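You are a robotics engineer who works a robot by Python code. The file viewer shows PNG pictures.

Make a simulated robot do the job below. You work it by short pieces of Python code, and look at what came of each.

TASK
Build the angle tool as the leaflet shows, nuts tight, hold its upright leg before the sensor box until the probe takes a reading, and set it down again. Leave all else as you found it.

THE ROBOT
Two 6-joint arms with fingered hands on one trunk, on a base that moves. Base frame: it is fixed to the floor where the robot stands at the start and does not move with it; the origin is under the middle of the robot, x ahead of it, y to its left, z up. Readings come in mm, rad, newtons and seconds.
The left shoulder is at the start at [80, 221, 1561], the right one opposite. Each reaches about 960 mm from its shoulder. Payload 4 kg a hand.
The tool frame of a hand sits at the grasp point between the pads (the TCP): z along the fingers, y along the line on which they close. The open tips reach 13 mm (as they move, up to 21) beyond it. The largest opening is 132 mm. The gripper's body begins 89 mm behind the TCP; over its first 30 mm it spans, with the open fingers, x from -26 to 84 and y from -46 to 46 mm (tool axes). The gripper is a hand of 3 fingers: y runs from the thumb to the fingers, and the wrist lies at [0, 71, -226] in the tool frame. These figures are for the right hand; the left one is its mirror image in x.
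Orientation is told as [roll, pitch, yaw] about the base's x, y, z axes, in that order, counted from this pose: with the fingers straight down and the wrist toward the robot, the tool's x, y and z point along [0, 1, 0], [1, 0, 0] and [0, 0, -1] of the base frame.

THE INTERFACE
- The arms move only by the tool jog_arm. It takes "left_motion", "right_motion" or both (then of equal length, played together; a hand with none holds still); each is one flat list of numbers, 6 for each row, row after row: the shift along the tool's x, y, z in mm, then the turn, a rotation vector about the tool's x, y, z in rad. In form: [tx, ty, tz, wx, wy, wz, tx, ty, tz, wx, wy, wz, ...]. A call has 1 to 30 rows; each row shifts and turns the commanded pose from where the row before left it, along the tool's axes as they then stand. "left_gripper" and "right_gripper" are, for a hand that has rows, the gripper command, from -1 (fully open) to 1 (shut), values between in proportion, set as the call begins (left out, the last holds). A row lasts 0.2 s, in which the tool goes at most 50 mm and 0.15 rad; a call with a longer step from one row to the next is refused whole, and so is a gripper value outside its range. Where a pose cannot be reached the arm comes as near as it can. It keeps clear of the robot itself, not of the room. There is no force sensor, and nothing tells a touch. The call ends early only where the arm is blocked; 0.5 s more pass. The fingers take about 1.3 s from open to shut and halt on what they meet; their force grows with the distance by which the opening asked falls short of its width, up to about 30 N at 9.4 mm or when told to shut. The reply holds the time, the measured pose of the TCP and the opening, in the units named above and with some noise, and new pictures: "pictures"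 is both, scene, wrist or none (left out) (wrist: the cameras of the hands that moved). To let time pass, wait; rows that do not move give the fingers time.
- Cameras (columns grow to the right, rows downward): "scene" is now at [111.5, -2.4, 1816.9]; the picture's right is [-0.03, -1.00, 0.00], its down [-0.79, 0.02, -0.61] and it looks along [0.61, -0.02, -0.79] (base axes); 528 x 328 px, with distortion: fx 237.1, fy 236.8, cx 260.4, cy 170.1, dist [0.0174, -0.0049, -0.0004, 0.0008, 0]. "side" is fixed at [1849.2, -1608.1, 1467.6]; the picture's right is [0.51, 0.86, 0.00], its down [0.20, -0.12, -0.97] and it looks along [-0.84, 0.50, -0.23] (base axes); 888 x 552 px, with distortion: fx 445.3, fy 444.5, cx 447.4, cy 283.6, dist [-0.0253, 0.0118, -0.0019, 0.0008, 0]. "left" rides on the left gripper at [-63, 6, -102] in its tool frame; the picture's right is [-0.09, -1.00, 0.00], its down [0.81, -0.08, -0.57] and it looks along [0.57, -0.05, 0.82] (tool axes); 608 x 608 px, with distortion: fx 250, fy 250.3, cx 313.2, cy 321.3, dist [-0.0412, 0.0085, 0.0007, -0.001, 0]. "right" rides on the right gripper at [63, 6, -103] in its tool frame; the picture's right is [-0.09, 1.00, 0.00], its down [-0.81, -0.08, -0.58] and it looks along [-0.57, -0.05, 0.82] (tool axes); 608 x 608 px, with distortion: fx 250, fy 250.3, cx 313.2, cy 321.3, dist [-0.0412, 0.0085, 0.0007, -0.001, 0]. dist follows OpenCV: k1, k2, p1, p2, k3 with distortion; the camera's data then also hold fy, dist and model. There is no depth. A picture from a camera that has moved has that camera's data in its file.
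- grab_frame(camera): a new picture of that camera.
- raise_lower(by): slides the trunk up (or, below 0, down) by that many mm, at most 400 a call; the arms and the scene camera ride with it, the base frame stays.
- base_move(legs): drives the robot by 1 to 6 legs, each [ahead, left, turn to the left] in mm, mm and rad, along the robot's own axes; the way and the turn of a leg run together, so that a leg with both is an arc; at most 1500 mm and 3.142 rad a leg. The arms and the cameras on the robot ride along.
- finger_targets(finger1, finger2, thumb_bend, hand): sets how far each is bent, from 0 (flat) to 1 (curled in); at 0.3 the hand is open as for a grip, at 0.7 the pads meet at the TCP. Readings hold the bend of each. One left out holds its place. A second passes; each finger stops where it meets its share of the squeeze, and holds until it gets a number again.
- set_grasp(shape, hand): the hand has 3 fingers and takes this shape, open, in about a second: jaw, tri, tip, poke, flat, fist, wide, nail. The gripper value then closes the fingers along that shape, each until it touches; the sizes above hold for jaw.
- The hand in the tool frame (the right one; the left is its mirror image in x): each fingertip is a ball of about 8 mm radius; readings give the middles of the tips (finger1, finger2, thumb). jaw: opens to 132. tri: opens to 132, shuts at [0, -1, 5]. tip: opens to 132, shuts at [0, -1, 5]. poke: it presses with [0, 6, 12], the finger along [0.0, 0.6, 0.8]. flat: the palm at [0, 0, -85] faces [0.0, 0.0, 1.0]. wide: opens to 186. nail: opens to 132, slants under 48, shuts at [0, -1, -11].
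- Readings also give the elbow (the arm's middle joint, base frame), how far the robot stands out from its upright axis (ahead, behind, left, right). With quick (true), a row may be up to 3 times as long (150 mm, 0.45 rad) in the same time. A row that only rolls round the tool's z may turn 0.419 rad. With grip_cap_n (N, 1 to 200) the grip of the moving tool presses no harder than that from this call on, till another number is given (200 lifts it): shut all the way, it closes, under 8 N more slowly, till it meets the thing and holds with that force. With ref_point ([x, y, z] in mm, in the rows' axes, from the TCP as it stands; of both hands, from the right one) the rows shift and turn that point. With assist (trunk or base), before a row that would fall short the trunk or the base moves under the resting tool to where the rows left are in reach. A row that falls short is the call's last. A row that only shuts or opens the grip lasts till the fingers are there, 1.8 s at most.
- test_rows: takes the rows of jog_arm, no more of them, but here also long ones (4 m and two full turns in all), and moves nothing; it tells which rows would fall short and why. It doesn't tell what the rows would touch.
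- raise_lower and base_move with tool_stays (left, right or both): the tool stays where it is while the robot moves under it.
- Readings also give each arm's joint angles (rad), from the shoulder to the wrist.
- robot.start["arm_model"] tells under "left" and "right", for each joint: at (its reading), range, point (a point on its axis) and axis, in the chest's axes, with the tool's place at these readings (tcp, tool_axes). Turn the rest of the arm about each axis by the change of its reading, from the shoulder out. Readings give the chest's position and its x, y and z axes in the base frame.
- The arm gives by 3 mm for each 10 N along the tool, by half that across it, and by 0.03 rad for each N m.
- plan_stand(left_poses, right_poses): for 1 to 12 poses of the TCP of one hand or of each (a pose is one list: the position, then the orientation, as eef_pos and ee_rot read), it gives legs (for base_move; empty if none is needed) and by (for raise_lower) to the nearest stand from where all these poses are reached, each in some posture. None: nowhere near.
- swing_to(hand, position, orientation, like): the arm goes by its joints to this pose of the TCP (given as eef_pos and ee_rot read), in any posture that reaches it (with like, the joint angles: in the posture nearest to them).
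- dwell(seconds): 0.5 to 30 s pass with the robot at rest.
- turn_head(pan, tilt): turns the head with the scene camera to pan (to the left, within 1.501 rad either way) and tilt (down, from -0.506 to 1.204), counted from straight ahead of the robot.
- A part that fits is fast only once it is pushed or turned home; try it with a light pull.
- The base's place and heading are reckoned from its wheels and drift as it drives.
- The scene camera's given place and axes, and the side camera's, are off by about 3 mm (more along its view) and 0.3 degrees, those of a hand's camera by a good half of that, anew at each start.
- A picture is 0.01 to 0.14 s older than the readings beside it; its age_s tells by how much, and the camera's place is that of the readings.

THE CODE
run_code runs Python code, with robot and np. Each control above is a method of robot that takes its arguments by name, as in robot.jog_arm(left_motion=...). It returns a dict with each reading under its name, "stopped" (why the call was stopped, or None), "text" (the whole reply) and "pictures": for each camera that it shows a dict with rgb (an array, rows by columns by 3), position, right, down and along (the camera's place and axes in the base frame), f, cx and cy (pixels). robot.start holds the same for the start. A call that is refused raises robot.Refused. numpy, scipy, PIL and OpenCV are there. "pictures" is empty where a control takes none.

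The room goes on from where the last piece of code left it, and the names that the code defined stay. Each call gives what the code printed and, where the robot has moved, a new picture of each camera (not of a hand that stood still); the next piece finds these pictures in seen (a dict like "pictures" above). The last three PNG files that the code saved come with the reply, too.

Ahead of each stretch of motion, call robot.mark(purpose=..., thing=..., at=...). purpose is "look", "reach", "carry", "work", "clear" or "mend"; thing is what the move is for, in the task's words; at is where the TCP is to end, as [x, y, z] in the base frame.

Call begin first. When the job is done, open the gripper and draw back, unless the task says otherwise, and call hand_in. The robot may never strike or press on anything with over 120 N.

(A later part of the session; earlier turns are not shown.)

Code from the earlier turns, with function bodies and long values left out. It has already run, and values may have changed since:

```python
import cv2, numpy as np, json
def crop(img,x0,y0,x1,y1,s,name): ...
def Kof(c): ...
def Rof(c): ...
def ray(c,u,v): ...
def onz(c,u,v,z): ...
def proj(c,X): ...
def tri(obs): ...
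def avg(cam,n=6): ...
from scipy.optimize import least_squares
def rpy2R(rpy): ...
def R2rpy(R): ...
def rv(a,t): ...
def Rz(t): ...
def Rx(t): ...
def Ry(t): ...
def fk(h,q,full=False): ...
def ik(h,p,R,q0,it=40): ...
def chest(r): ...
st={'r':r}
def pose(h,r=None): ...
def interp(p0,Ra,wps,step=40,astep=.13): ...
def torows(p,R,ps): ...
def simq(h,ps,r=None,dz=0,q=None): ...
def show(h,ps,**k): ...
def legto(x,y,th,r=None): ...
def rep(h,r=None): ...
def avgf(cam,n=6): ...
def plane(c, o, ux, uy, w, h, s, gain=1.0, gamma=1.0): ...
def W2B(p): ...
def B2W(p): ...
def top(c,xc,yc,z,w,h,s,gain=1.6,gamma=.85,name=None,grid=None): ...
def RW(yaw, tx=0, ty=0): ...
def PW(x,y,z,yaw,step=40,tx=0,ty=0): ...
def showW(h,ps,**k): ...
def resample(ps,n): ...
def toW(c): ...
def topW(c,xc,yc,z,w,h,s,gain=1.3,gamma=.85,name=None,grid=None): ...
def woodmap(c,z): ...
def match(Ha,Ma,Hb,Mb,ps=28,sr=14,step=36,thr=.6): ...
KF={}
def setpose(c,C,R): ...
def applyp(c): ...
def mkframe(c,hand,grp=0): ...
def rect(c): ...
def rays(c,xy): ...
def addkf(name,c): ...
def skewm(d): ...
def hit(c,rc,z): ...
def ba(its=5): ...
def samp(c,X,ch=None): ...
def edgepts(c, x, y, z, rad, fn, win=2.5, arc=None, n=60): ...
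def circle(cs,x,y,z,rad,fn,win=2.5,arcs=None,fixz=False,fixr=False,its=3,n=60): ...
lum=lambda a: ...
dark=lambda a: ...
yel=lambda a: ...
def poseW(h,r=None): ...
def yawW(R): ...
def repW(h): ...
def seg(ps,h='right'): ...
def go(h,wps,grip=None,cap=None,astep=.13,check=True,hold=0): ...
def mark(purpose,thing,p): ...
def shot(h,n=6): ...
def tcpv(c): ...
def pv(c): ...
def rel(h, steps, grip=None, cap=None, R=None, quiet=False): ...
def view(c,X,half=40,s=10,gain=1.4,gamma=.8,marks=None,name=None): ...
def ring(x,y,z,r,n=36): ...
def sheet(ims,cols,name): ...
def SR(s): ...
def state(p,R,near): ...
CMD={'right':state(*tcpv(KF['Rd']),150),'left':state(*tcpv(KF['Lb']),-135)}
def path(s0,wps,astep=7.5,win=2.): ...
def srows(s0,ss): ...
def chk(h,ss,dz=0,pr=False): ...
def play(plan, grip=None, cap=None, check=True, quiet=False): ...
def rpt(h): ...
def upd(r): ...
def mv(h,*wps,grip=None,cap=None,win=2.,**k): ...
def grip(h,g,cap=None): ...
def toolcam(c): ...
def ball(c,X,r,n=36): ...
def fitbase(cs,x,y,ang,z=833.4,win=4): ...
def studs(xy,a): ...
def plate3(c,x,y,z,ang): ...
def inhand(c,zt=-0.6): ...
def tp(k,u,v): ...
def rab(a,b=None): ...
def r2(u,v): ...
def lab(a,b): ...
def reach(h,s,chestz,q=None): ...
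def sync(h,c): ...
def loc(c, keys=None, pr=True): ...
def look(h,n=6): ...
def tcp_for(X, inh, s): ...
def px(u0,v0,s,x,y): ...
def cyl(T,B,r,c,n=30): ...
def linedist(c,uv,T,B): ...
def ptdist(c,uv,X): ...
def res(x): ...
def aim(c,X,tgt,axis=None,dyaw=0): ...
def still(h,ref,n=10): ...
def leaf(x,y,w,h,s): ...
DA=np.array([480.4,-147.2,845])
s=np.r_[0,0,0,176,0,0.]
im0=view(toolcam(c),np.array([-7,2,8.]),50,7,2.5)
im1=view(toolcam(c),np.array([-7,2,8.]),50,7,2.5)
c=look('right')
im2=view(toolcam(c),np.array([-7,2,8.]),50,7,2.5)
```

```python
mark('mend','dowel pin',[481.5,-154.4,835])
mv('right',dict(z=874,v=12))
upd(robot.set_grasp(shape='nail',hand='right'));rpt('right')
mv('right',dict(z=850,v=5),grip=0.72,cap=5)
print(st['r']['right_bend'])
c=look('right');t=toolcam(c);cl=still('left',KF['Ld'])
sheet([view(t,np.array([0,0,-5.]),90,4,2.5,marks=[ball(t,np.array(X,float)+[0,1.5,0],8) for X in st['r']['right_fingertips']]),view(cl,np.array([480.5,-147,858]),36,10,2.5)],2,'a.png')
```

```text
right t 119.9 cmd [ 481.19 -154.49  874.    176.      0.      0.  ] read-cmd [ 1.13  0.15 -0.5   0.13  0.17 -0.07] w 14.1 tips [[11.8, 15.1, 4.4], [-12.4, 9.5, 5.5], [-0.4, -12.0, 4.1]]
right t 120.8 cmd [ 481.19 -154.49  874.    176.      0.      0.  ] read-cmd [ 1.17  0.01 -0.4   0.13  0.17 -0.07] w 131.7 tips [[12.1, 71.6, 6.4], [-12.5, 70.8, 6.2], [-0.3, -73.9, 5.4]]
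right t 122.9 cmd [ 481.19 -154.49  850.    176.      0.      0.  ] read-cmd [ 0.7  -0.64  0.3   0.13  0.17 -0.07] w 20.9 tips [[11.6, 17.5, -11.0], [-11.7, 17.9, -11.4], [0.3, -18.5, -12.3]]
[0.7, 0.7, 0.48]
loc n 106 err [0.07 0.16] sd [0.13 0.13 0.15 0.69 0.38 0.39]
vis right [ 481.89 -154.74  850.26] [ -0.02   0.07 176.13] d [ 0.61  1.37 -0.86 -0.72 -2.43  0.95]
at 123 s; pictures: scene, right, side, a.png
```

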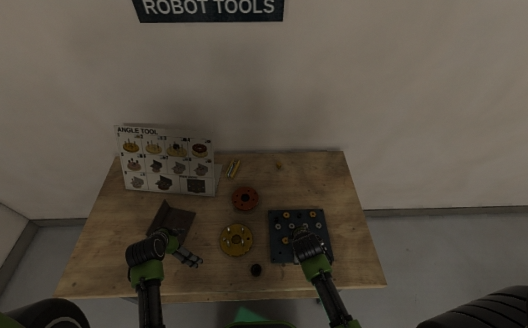

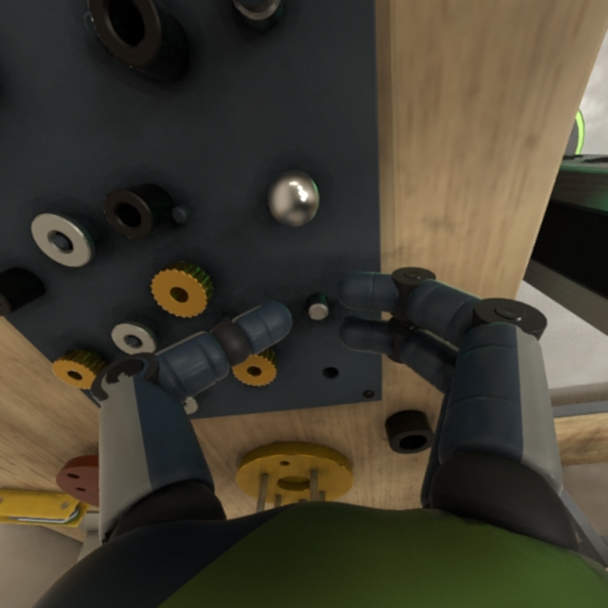

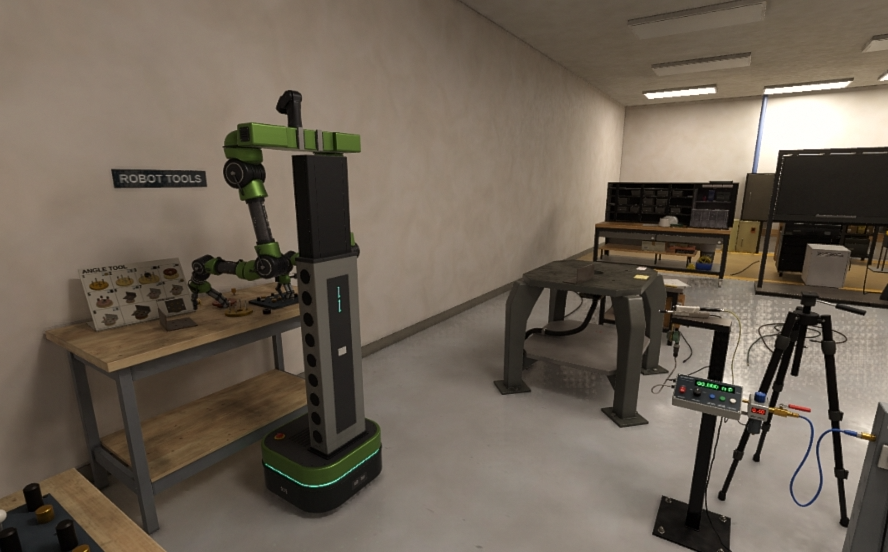

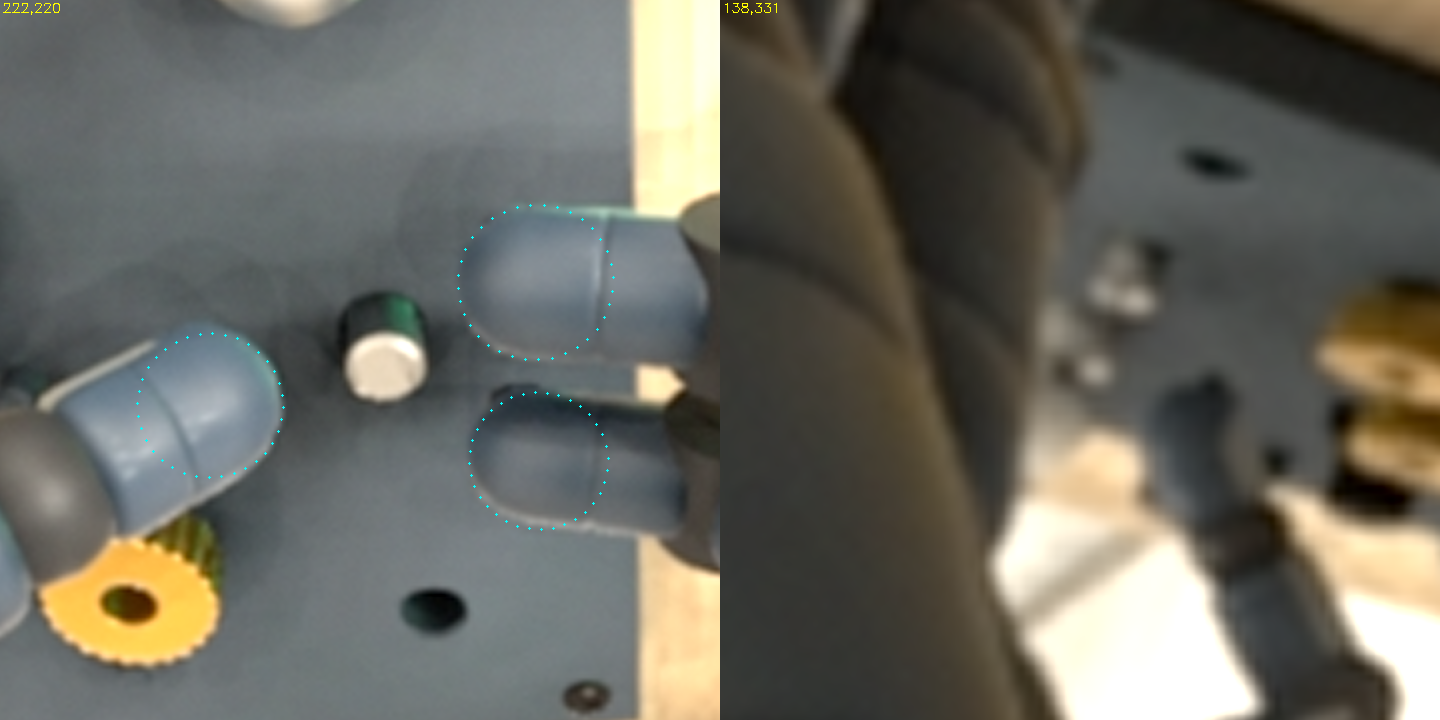

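```python
sync('right',c)
d=circle(c,*DA,5,dark,fixz=True,fixr=True);print(d)
s=np.r_[0,0,0,176,0,0.];s[:3]=tcp_for([480.6,-147.2,845],[-6.6,1.2,-13],s);s[0]-=.6;print(s)
mv('right',dict(p=s,v=5))
c=look('right');im1=view(toolcam(c),np.array([-7,2,-9.]),50,7,2.5)
d=circle(c,*DA,5,dark,fixz=True,fixr=True);p,R=tcpv(c);print(d,R.T@(d[:3]-p),st['r']['right_bend'])
sheet([im1],1,'a.png')
```

```text
[ 480.36 -146.76  845.      5.      0.06   60.  ]
[ 480.74 -153.87  832.    176.      0.      0.  ]
right t 124.7 cmd [ 480.74 -153.87  832.    176.      0.      0.  ] read-cmd [ 1.84  0.42  1.    0.18  0.1  -0.24] w 19.2 tips [[11.6, 16.0, -10.7], [-12.0, 17.0, -11.7], [-0.2, -18.3, -13.1]]
loc n 83 err [0.07 0.23] sd [0.18 0.15 0.23 1.04 0.47 0.57]
vis right [ 481.88 -153.14  833.83] [ -0.     0.3  176.12] d [ 0.47  0.02 -0.31  0.69  0.52  0.9 ]
[ 480.48 -146.57  845.      5.      0.08   60.  ] [ -6.46   1.78 -11.18] [0.7, 0.7, 0.49]
at 125 s; pictures: scene, right, side, a.png
```

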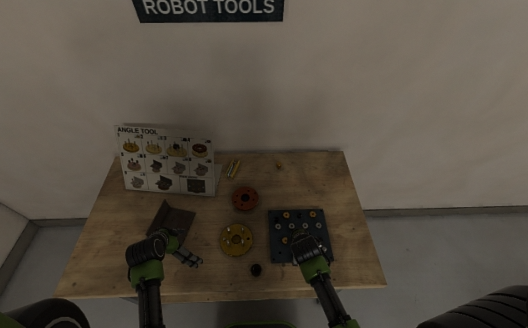

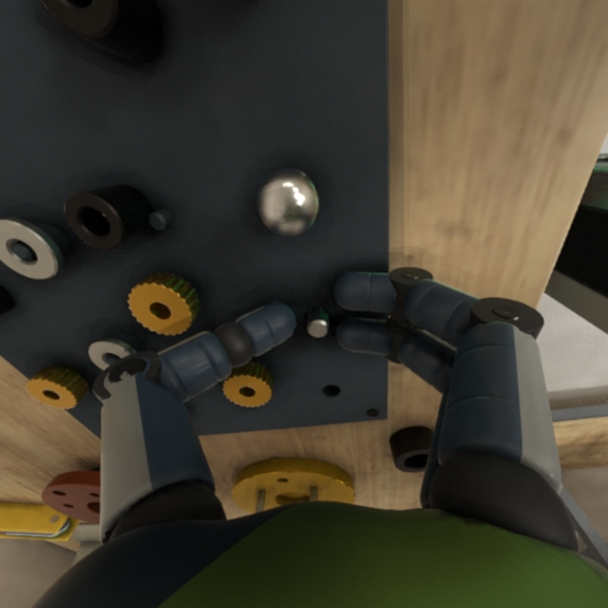

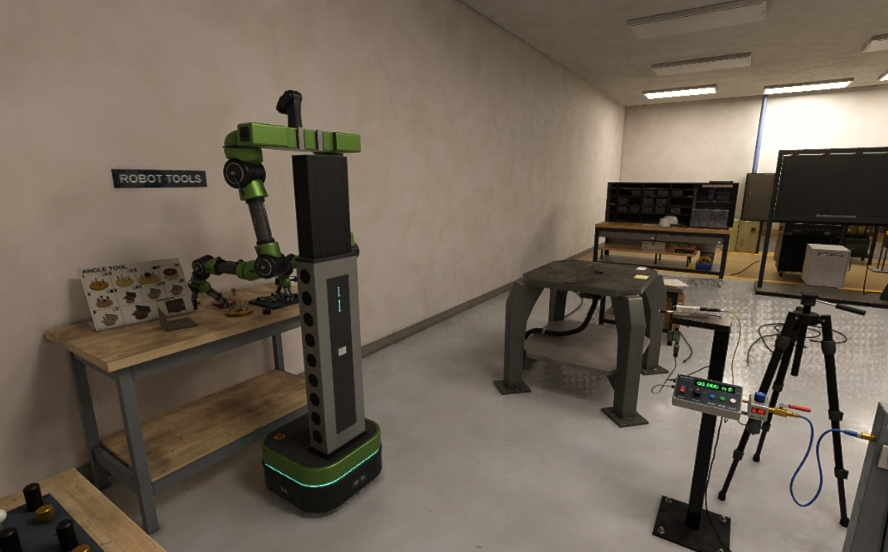

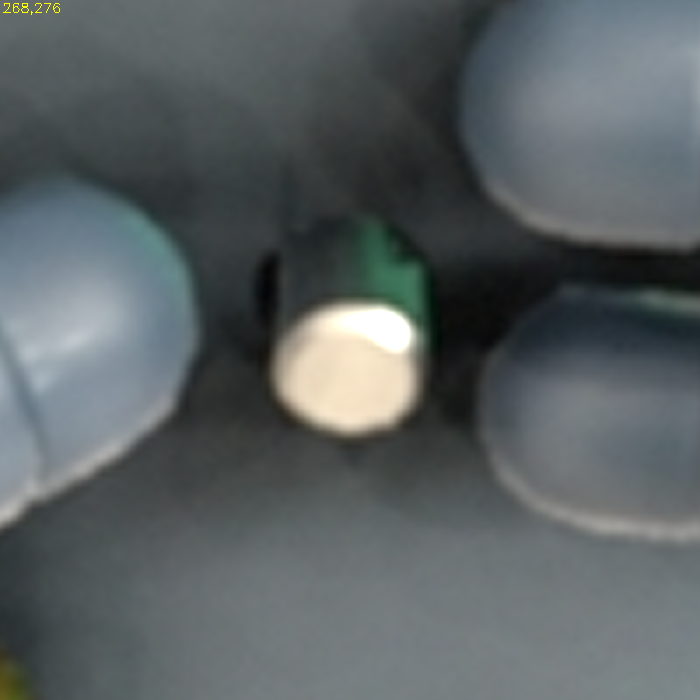

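```python
play({'right':[CMD['right']+[-.4,0,-.8,0,0,0]]*3},{'right':1},5,check=False);print(st['r']['right_bend'])
c=look('right');pg=tcpv(c)[0];im1=view(toolcam(c),np.array([-7,2,-9.]),50,7,2.5)
sheet([im1],1,'a.png')
```

```text
right t 126.3 cmd [ 480.34 -153.87  831.2   176.      0.      0.  ] read-cmd [ 1.31  0.58  1.9  -0.39  0.12  0.05] w 3.9 tips [[11.9, 6.9, -12.4], [-12.3, 10.9, -11.2], [0.2, -10.2, -14.1]]
[0.75, 0.73, 0.57]
loc n 64 err [0.08 0.17] sd [0.19 0.14 0.24 1.08 0.54 0.57]
vis right [ 482.02 -152.47  833.27] [ -0.06  -0.04 175.66] d [-0.2   0.43 -0.49 -0.11  0.71  1.44]
at 126 s; pictures: scene, right, side, a.png
```

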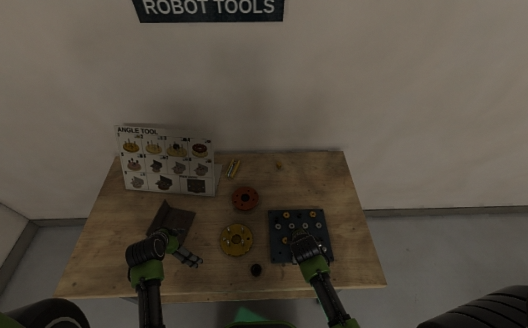

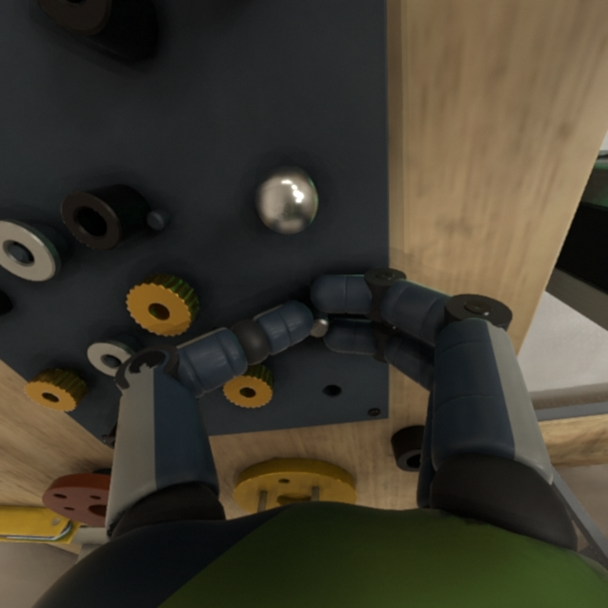

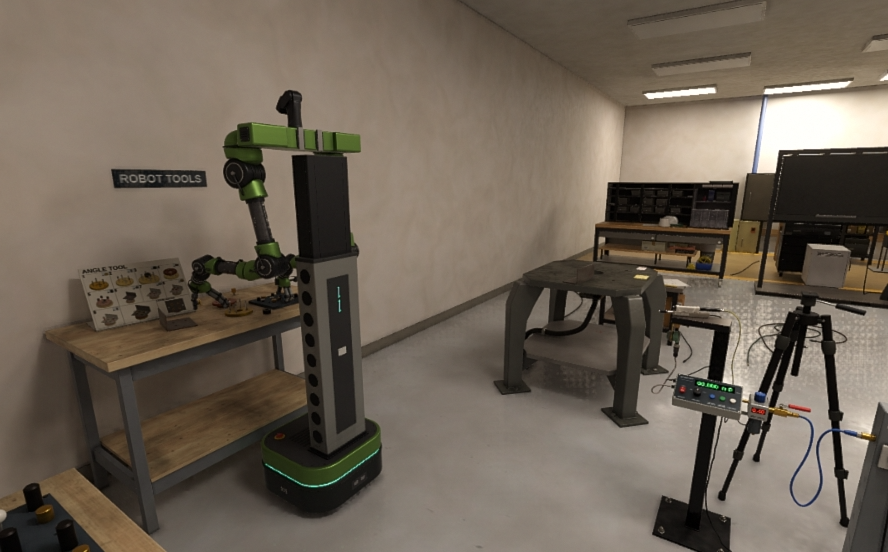

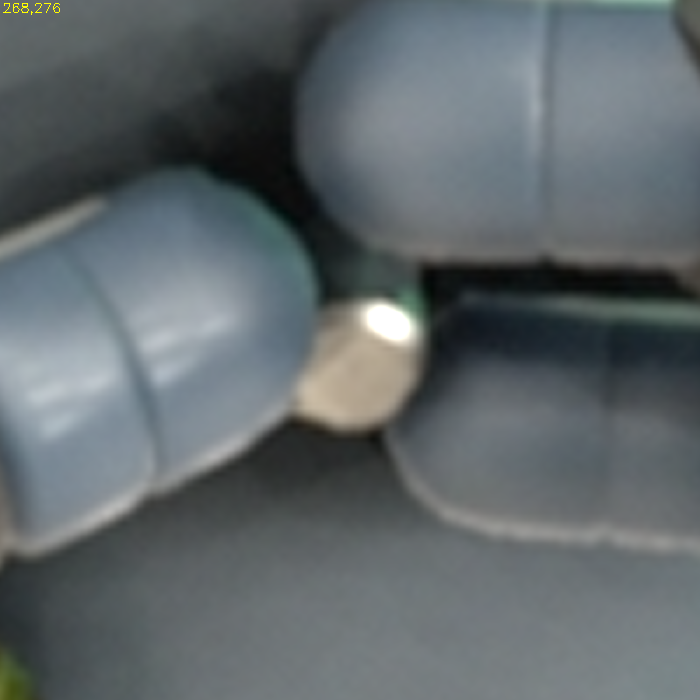

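```python
mark('carry','dowel pin',[540,25,835])
mv('right',dict(d=[.6,0.6,9.5],v=4),win=1.)
c=look('right');im2=view(toolcam(c),np.array([-7,2,-9.]),50,7,2.5);print(st['r']['right_bend'])
sheet([im1,im2],2,'a.png')
```

```text
right t 127.5 cmd [ 480.94 -153.27  840.7   176.      0.      0.  ] read-cmd [ 0.67  1.37 -0.1  -0.39 -0.09  0.35] w 3.3 tips [[11.9, 6.9, -12.4], [-12.4, 11.1, -9.8], [-0.5, -10.0, -12.4]]
loc n 91 err [0.06 0.17] sd [0.17 0.15 0.22 1.03 0.47 0.52]
vis right [ 480.44 -152.36  839.8 ] [ -0.04  -0.17 175.59] d [ 0.04  1.52  0.08 -0.93  0.38 -0.28]
[0.75, 0.73, 0.57]
at 127 s; pictures: scene, right, side, a.png
```

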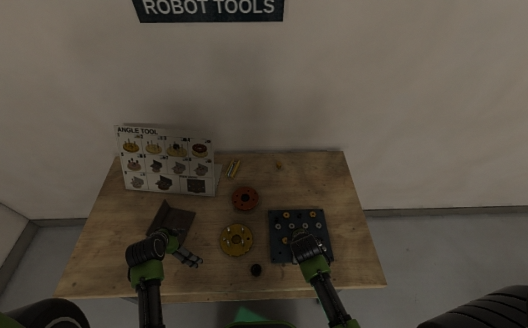

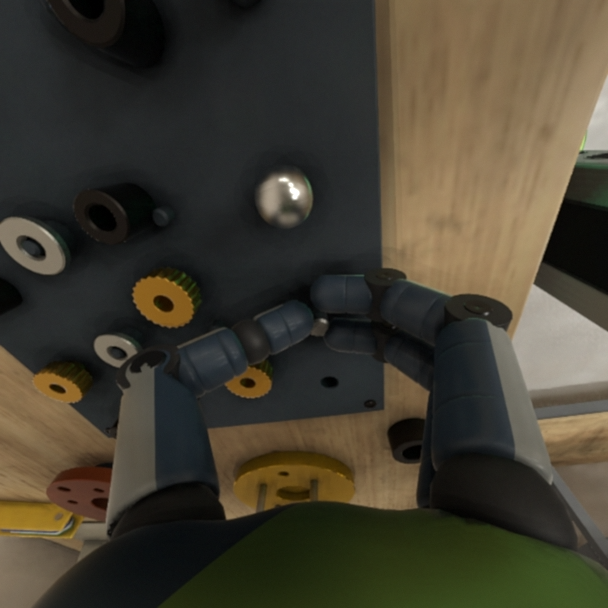

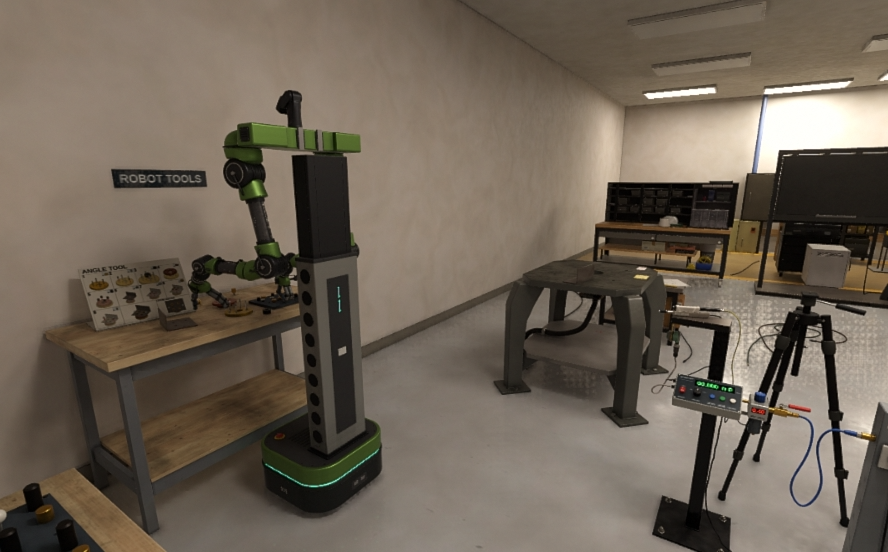

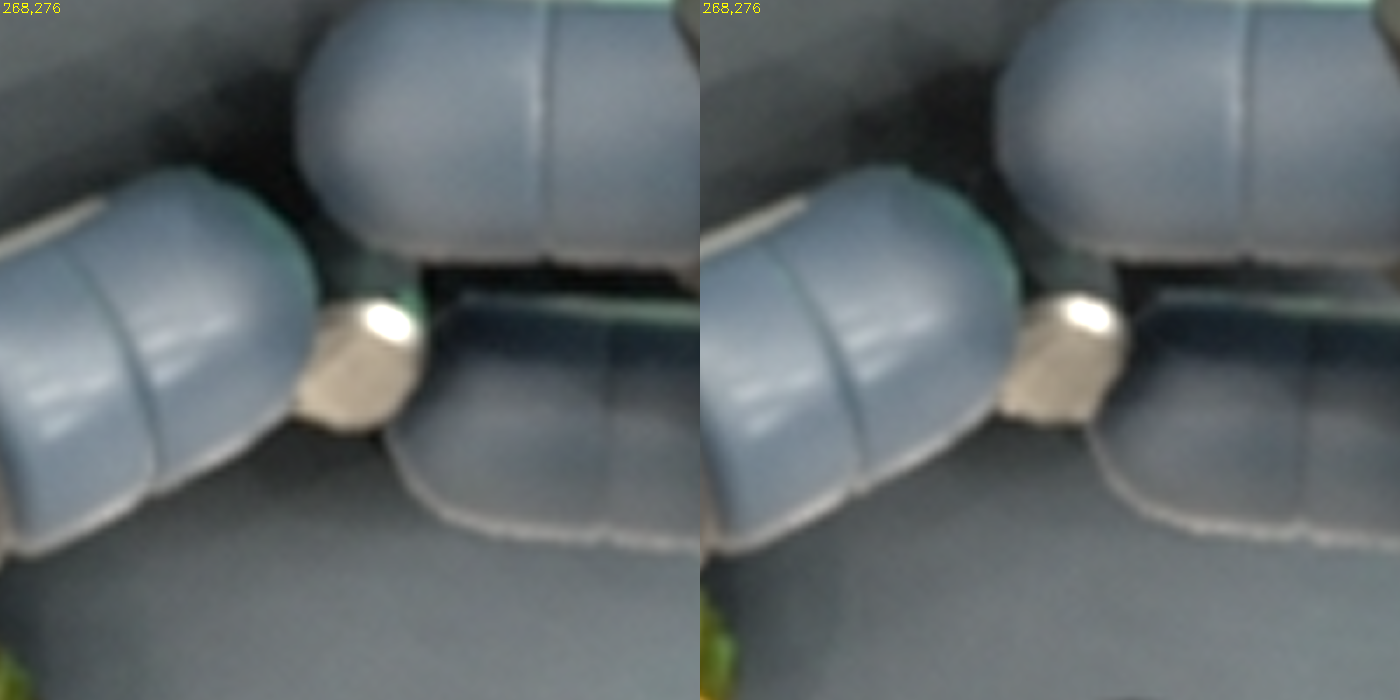

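```python
mv('right',dict(d=[0,0,18],v=6))
c=look('right');im2=view(toolcam(c),np.array([-7,2,-9.]),50,7,2.5)
tips=np.array(st['r']['right_fingertips']);held=tips[1,1]-tips[2,1]>19
print(held)
HR=np.array([540.5,32.1,833.4])
if held:
    sync('right',c)
    s=np.r_[0,0,0,190,0,0.];s[:3]=tcp_for(HR+[0,0,12],[-6.5,2,7.7],s);print(s)
    mv('right',dict(z=876,v=16),dict(p=[s[0]-3,s[1]-25,876,190],v=32),dict(p=s+[0,0,14,0,0,0],v=16),dict(p=s,v=8))
    c=look('right');cl=still('left',KF['Ld'])
    sheet([im2,view(c,HR+[0,0,20],45,8,2.5,marks=[(ring(*HR,5.2),(255,0,0))]),view(cl,HR+[0,0,15],24,15,2.2,marks=[(ring(*HR,5.2),(255,0,0))])],3,'a.png')
else: sheet([im2],1,'a.png')
```

```text
right t 128.7 cmd [ 480.94 -153.27  858.7   176.      0.      0.  ] read-cmd [ 1.    0.73 -0.3  -0.39 -0.1   0.24] w 3.3 tips [[11.9, 6.9, -12.4], [-12.4, 11.1, -9.8], [-0.5, -10.0, -12.4]]
loc n 118 err [0.08 0.15] sd [0.13 0.13 0.15 0.71 0.4  0.38]
vis right [ 481.33 -152.32  858.51] [ -0.01  -0.17 175.62] d [ 0.29  0.15  0.12 -0.69  0.18 -0.7 ]
True
[543.6   26.05 853.1  190.     0.     0.  ]
right t 131.6 cmd [543.6   26.05 853.1  190.     0.     0.  ] read-cmd [ 0.39  0.15 -1.4   0.16 -0.05 -0.07] w 3.2 tips [[11.9, 6.9, -12.4], [-11.7, 9.8, -10.9], [-0.5, -10.0, -12.4]]
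loc n 200 err [0.04 0.16] sd [0.09 0.09 0.1  0.46 0.37 0.27]
vis right [542.76  25.72 852.87] [   0.16    0.05 -169.77] d [ 1.39  0.41 -0.86  0.15 -0.05  1.1 ]
at 132 s; pictures: scene, right, side
```

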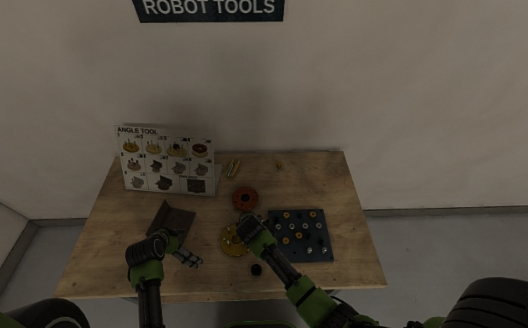

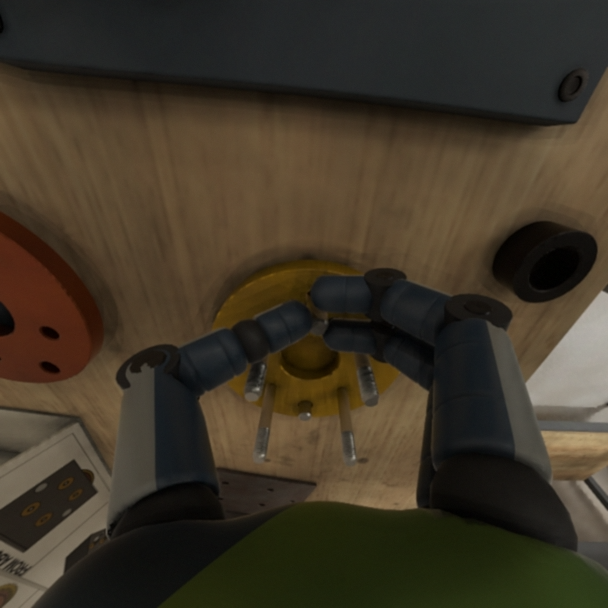

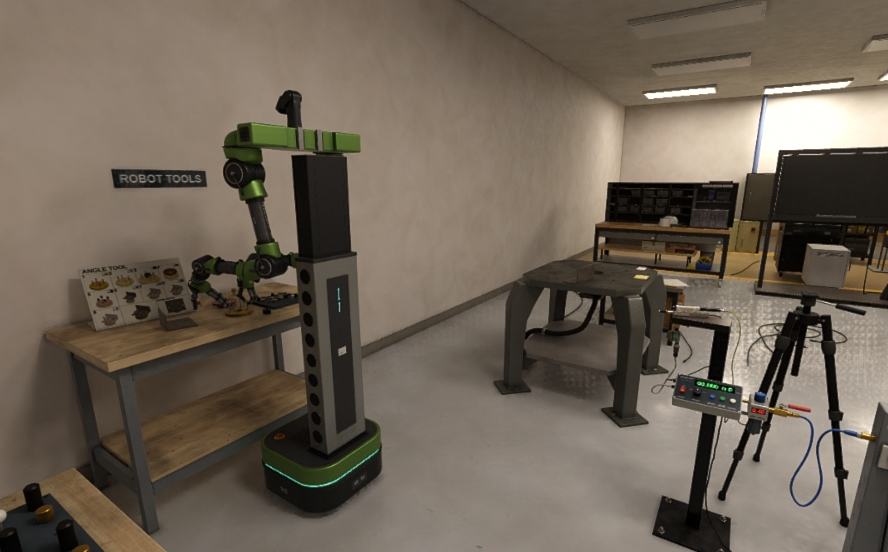

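```python
sheet([view(c,HR+[0,0,22],36,10,2.5,marks=[(ring(*HR,5.2),(255,0,0))]),view(cl,HR+[0,0,18],24,15,2.2,marks=[(ring(*HR,5.2),(255,0,0))])],2,'b.png')
```

```text
at 132 s; pictures: b.png
```

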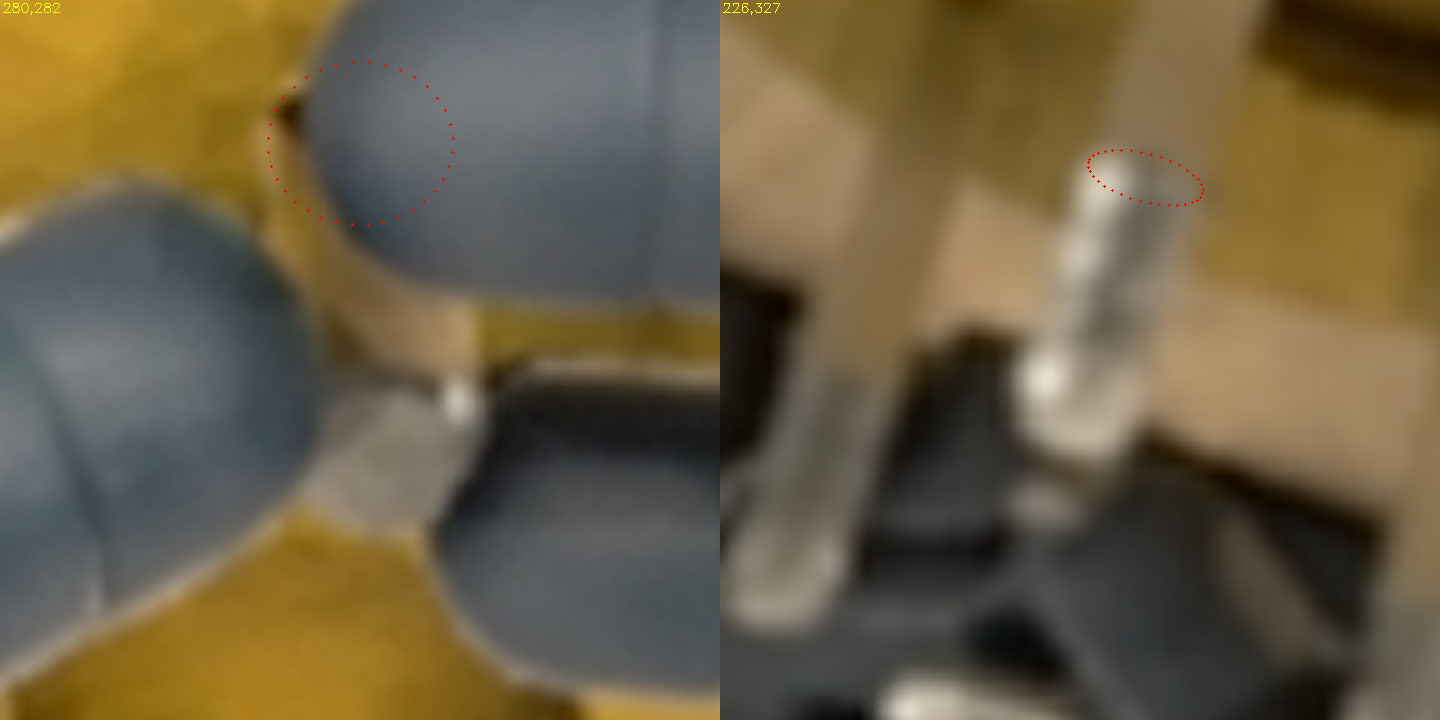

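```python
p,R=tcpv(c)
def circdist(c,uv,Cc,a,r):
    o,d=ray(c,*uv);X=o+d*((Cc-o)@a)/(d@a);return np.linalg.norm(X-Cc)-r
def res(x):
    T,B=x[:3],x[3:];a=(T-B)/np.linalg.norm(T-B);P_=lambda q:px(280,282,10,*q)
    return np.r_[(T[2]-(p[2]+11.2))*2,(np.linalg.norm(T-B)-18.2)*2,[circdist(c,P_(q),T,a,4.8) for q in ((385,540),(312,505),(487,435),(400,375))],
      [linedist(c,P_(q),T,B)-5 for q in ((478,320),(263,215))],circdist(c,P_((290,137)),B,a,5),(T-B)[:2]*.1]
s_=least_squares(res,[540,32,864,540,32,846]);T,B=s_.x[:3],s_.x[3:];print(T,B,s_.fun)
sheet([view(c,HR+[0,0,22],36,10,2.5,marks=[cyl(T,B,5,c),(ring(*HR,5.2),(255,0,0))]),view(cl,HR+[0,0,18],24,15,2.2,marks=[cyl(T,B,5,cl),(ring(*HR,5.2),(255,0,0))])],2,'b.png')
print(circle([KF['Rk'],KF['Rl'],KF['Ro']],*HR,5.2,lum,fixz=True));print(circle(c,540,80,833.4,64.65,yel,fixz=True,fixr=True))
```

```text
[539.57  31.03 864.11] [541.12  28.37 846.08] [ 0.07  0.17  0.81 -0.22 -0.16  0.29  0.1  -0.19  0.52 -0.15  0.27]
[540.87  32.2  833.4    5.2    0.15 180.  ]
[540.77  80.72 833.4   64.65   0.33  30.  ]
at 132 s; pictures: b.png
```

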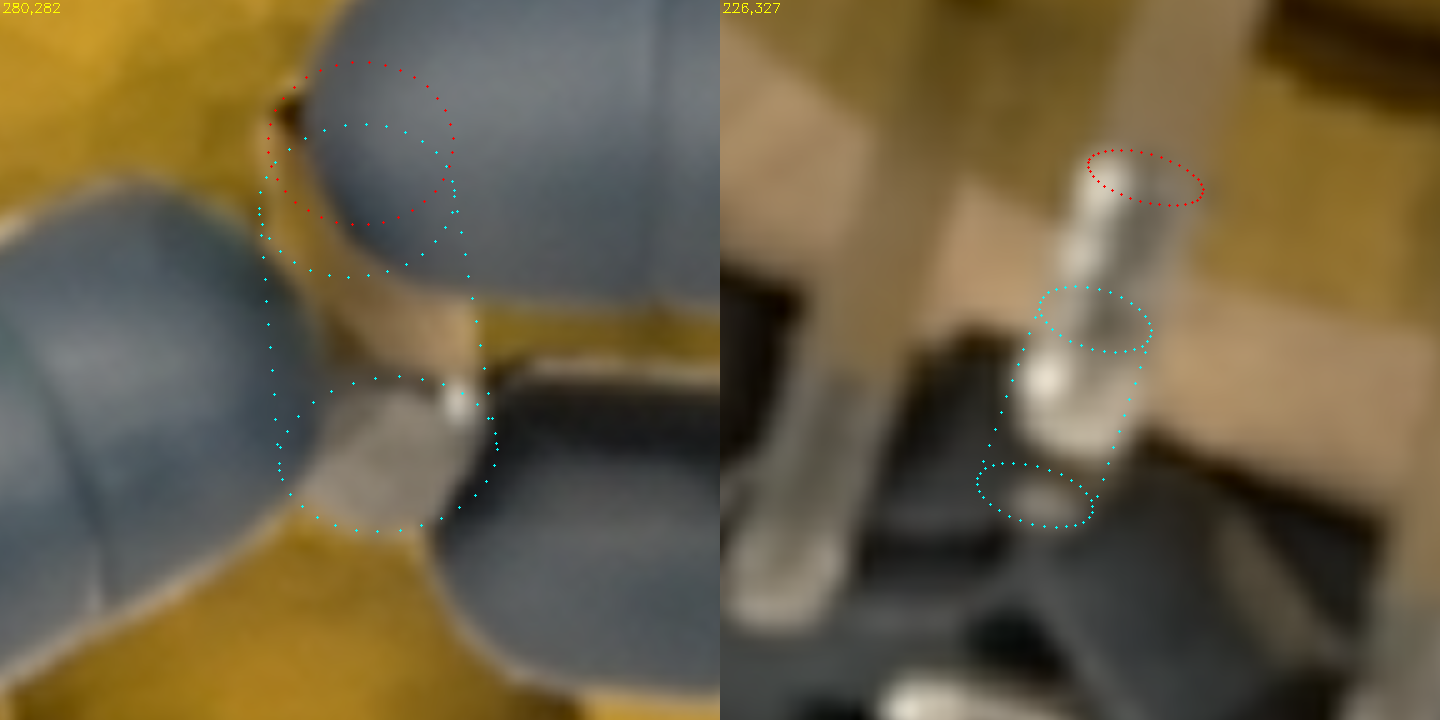

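```python
sync('left',KF['Ld'])
mark('look','dowel pin',[535,235,903])
mv('left',dict(d=[43,-10,-2],v=20))
cl=shot('left',10);addkf('Le',cl);ba(3)
sheet([view(c,HR+[0,0,22],36,10,2.5,marks=[(ring(*HR,5.2),(255,0,0))]),view(cl,HR+[0,0,18],24,15,2.2,marks=[(ring(*HR,5.2),(255,0,0))])],2,'b.png')
```

```text
left t 132.9 cmd [ 535.62  235.13  903.97 -147.88  -23.79   -8.11] read-cmd [-1.82 -2.1  -0.37 -0.11 -0.07  0.06] w 131.9 tips [[-11.8, 74.0, 5.1], [12.4, 73.8, 5.2], [-0.4, -75.3, 4.1]]
z 820.30 +- 0.99 med err [0.03, 0.08] n 4212
left [-0.69 -1.12 -0.1  -0.49  0.06 -3.5 ] [0.66 0.84 0.82 1.1  1.2  1.19]
right [-0.12  1.01 -0.1  -0.59 -0.03  0.88] [0.43 0.68 0.81 0.64 0.79 0.93]
at 133 s; pictures: scene, left, side, b.png
```

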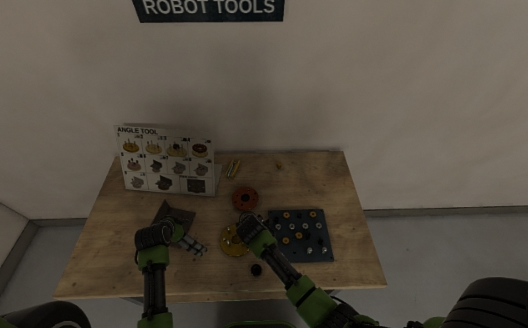

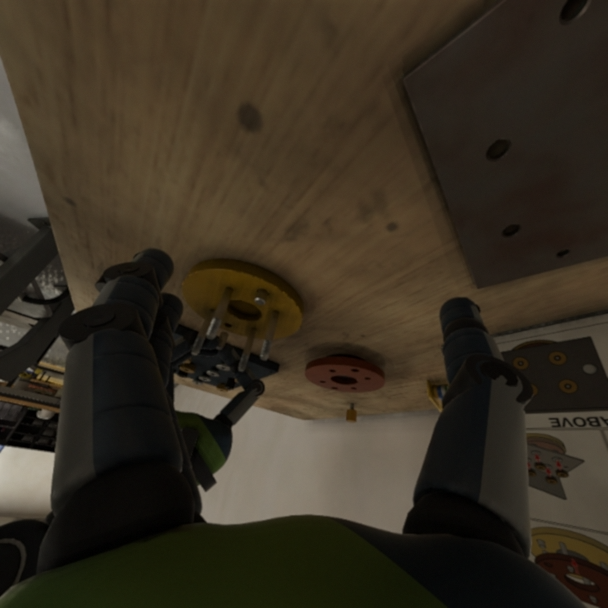

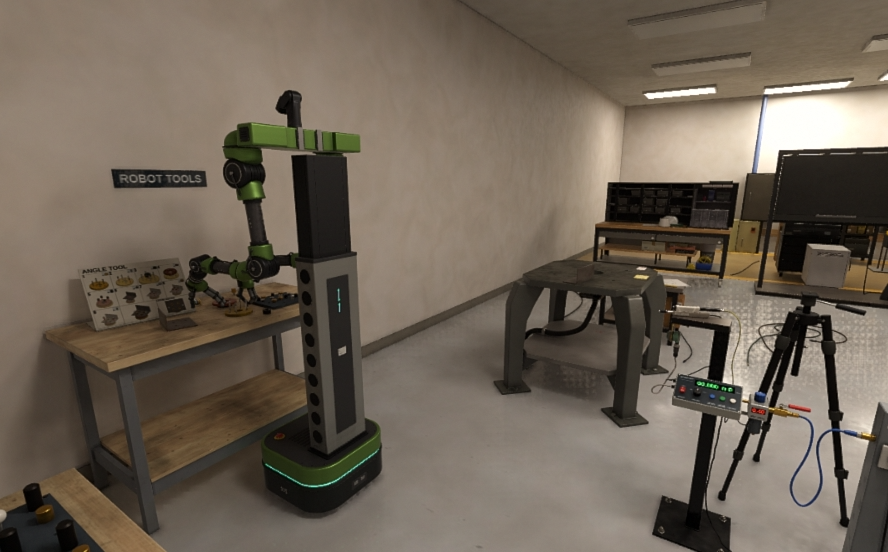

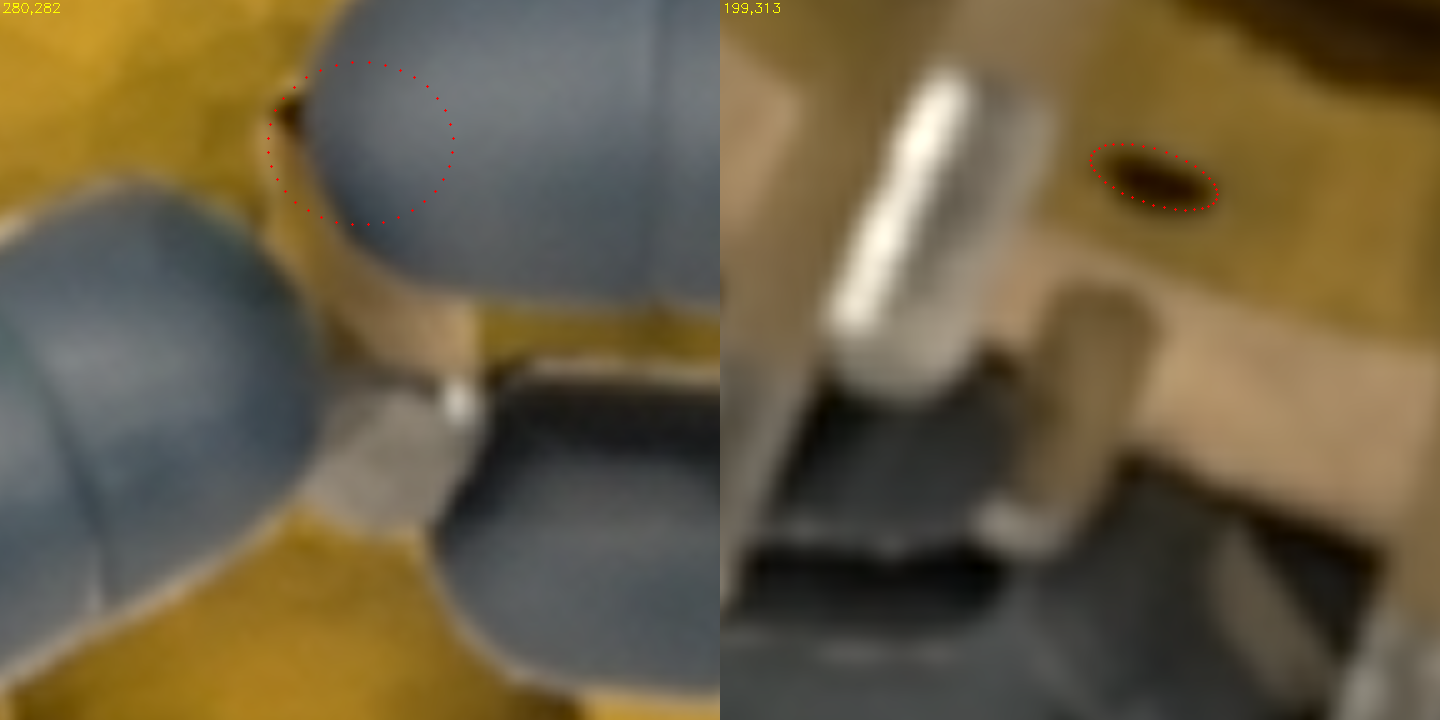

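```python
c=loc(c);p,R=tcpv(c)
def res(x):
    T,B=x[:3],x[3:];a=(T-B)/np.linalg.norm(T-B);P_=lambda q:px(280,282,10,*q);Q_=lambda q:px(199,313,15,q[0]-720,q[1])
    return np.r_[(T[2]-(p[2]+11.2))*.5,(np.linalg.norm(T-B)-18.5)*.5,[circdist(c,P_(q),T,a,4.5) for q in ((385,540),(312,505),(487,435),(400,375))],
      [linedist(c,P_(q),T,B)-5 for q in ((478,320),)],[linedist(cl,Q_(q),T,B)-5 for q in ((1043,330),(1015,420),(1161,340),(1123,455))],.4*circdist(cl,Q_((1108,284)),B,a,4.8),.4*circdist(cl,Q_((1028,556)),T,a,4.5),(T-B)[:2]*.05]
s_=least_squares(res,[540,32,864,540,32,846]);T,B=s_.x[:3],s_.x[3:];print(T,B,s_.fun)
hr=circle([KF['Rk'],KF['Rl'],KF['Ro'],cl],*HR,5.2,lum,fixz=True);print(hr,circle(cl,*HR,5.2,lum,fixz=True,fixr=True));HR=hr[:3]
sheet([view(c,HR+[0,0,22],36,10,2.5,marks=[cyl(T,B,5,c),(ring(*HR,5.2),(255,0,0))]),view(cl,HR+[0,0,18],24,15,2.2,marks=[cyl(T,B,5,cl),(ring(*HR,5.2),(255,0,0))])],2,'b.png')
```

```text
loc n 201 err [0.04 0.16] sd [0.09 0.09 0.1  0.46 0.37 0.27]
[540.06  30.59 864.86] [541.78  30.28 845.43] [ 0.39  0.51  0.47 -0.42  0.44  0.07  0.72 -0.51 -1.62 -0.88  0.25  0.31  0.3  -0.09  0.02]
[541.    32.13 833.4    5.18   0.21 240.  ] [540.7   31.23 833.4    5.2    0.26  60.  ]
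at 133 s; pictures: b.png
```

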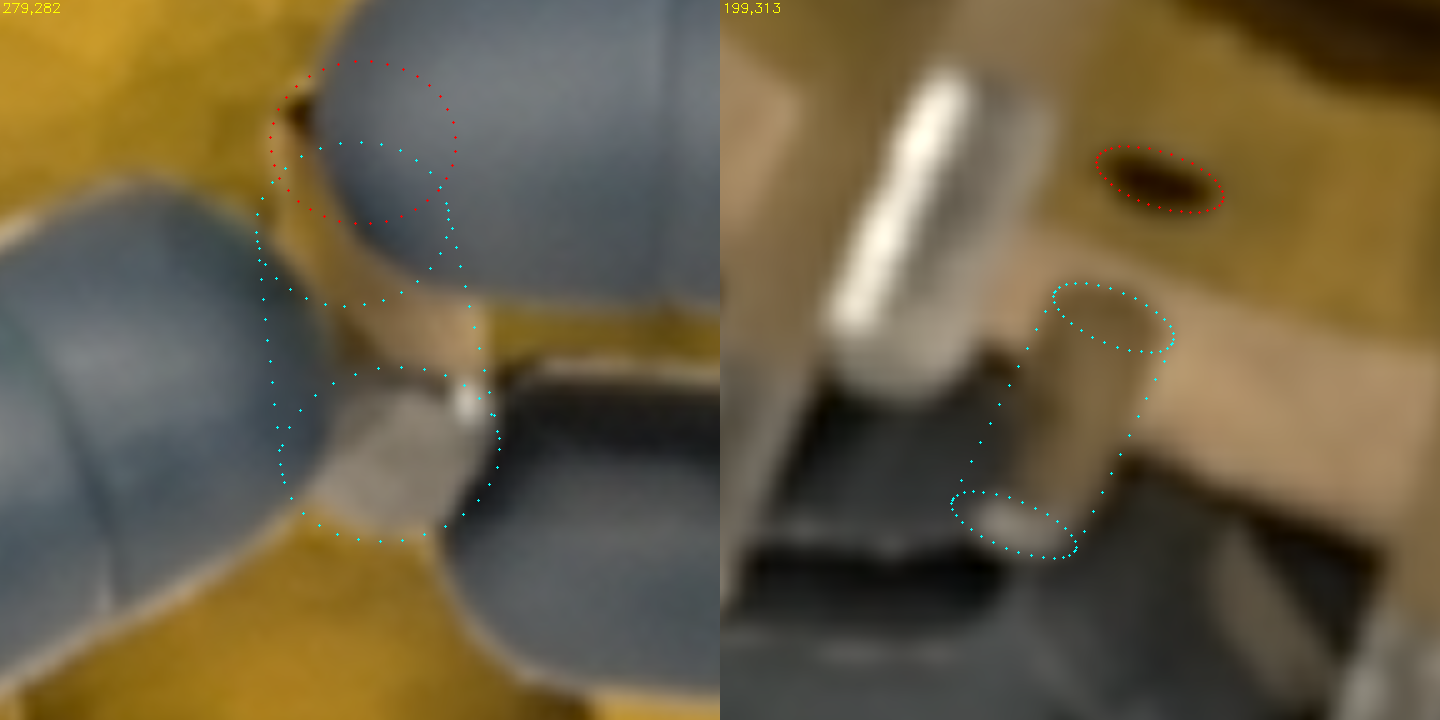

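```python
c2=still('right',c,16)
a_=view(toolcam(c2),np.array([-7,2,-4.]),25,14,2.6,1.)
sheet([a_,cv2.resize(np.clip((im2[100:450,175:525].astype(float)-20)*2.2,0,255).astype(np.uint8),(700,700),interpolation=cv2.INTER_CUBIC)],2,'b.png')
print(proj(toolcam(c2),np.array([-7,2,-9.])))
```

```text
[318.15 326.16]
at 133 s; pictures: b.png
```

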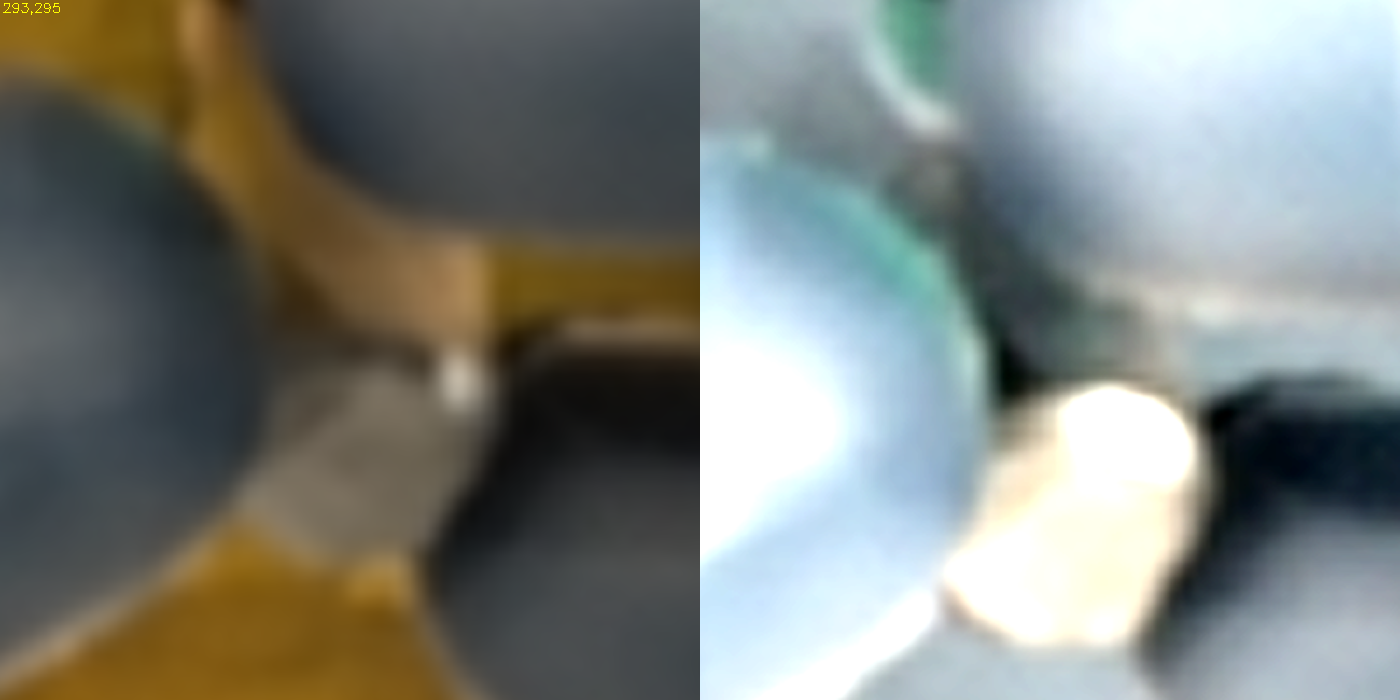

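```python
B=np.array([540.8,31.4,845.5]);T=np.array([540.1,30.9,864.6]);p,R=tcpv(c);Tt,Bt=R.T@(T-p),R.T@(B-p)
sync('right',c);s=aim(c,B,HR+[0,0,1.5],T-B);print(s)
mv('right',dict(p=s,v=4,a=2.5))
c=look('right');cl=still('left',KF['Le'])
p,R=tcpv(c);T,B=p+R@Tt,p+R@Bt;print(T,B)
sheet([view(c,HR+[0,0,10],36,10,2.5,marks=[cyl(T,B,5,c),(ring(*HR,5.2),(255,0,0))]),view(cl,HR+[0,0,10],24,15,2.2,marks=[cyl(T,B,5,cl),(ring(*HR,5.2),(255,0,0))])],2,'b.png')
```

```text
[543.29  26.56 842.36 190.26  -1.66   2.02]
right t 134.5 cmd [543.29  26.56 842.36 190.26  -1.66   2.02] read-cmd [ 1.09 -0.7  -0.06 -0.05  0.08 -0.03] w 3.2 tips [[11.9, 6.9, -12.4], [-11.7, 9.8, -10.9], [-0.5, -10.0, -12.4]]
loc n 201 err [0.04 0.16] sd [0.08 0.08 0.1  0.43 0.37 0.27]
vis right [543.75  26.65 841.92] [   1.25   -2.15 -169.81] d [-0.81  0.57  0.62 -0.65 -0.39  1.51]
[541.43  32.22 853.58] [541.47  32.23 834.46]
at 134 s; pictures: scene, right, side, b.png
```

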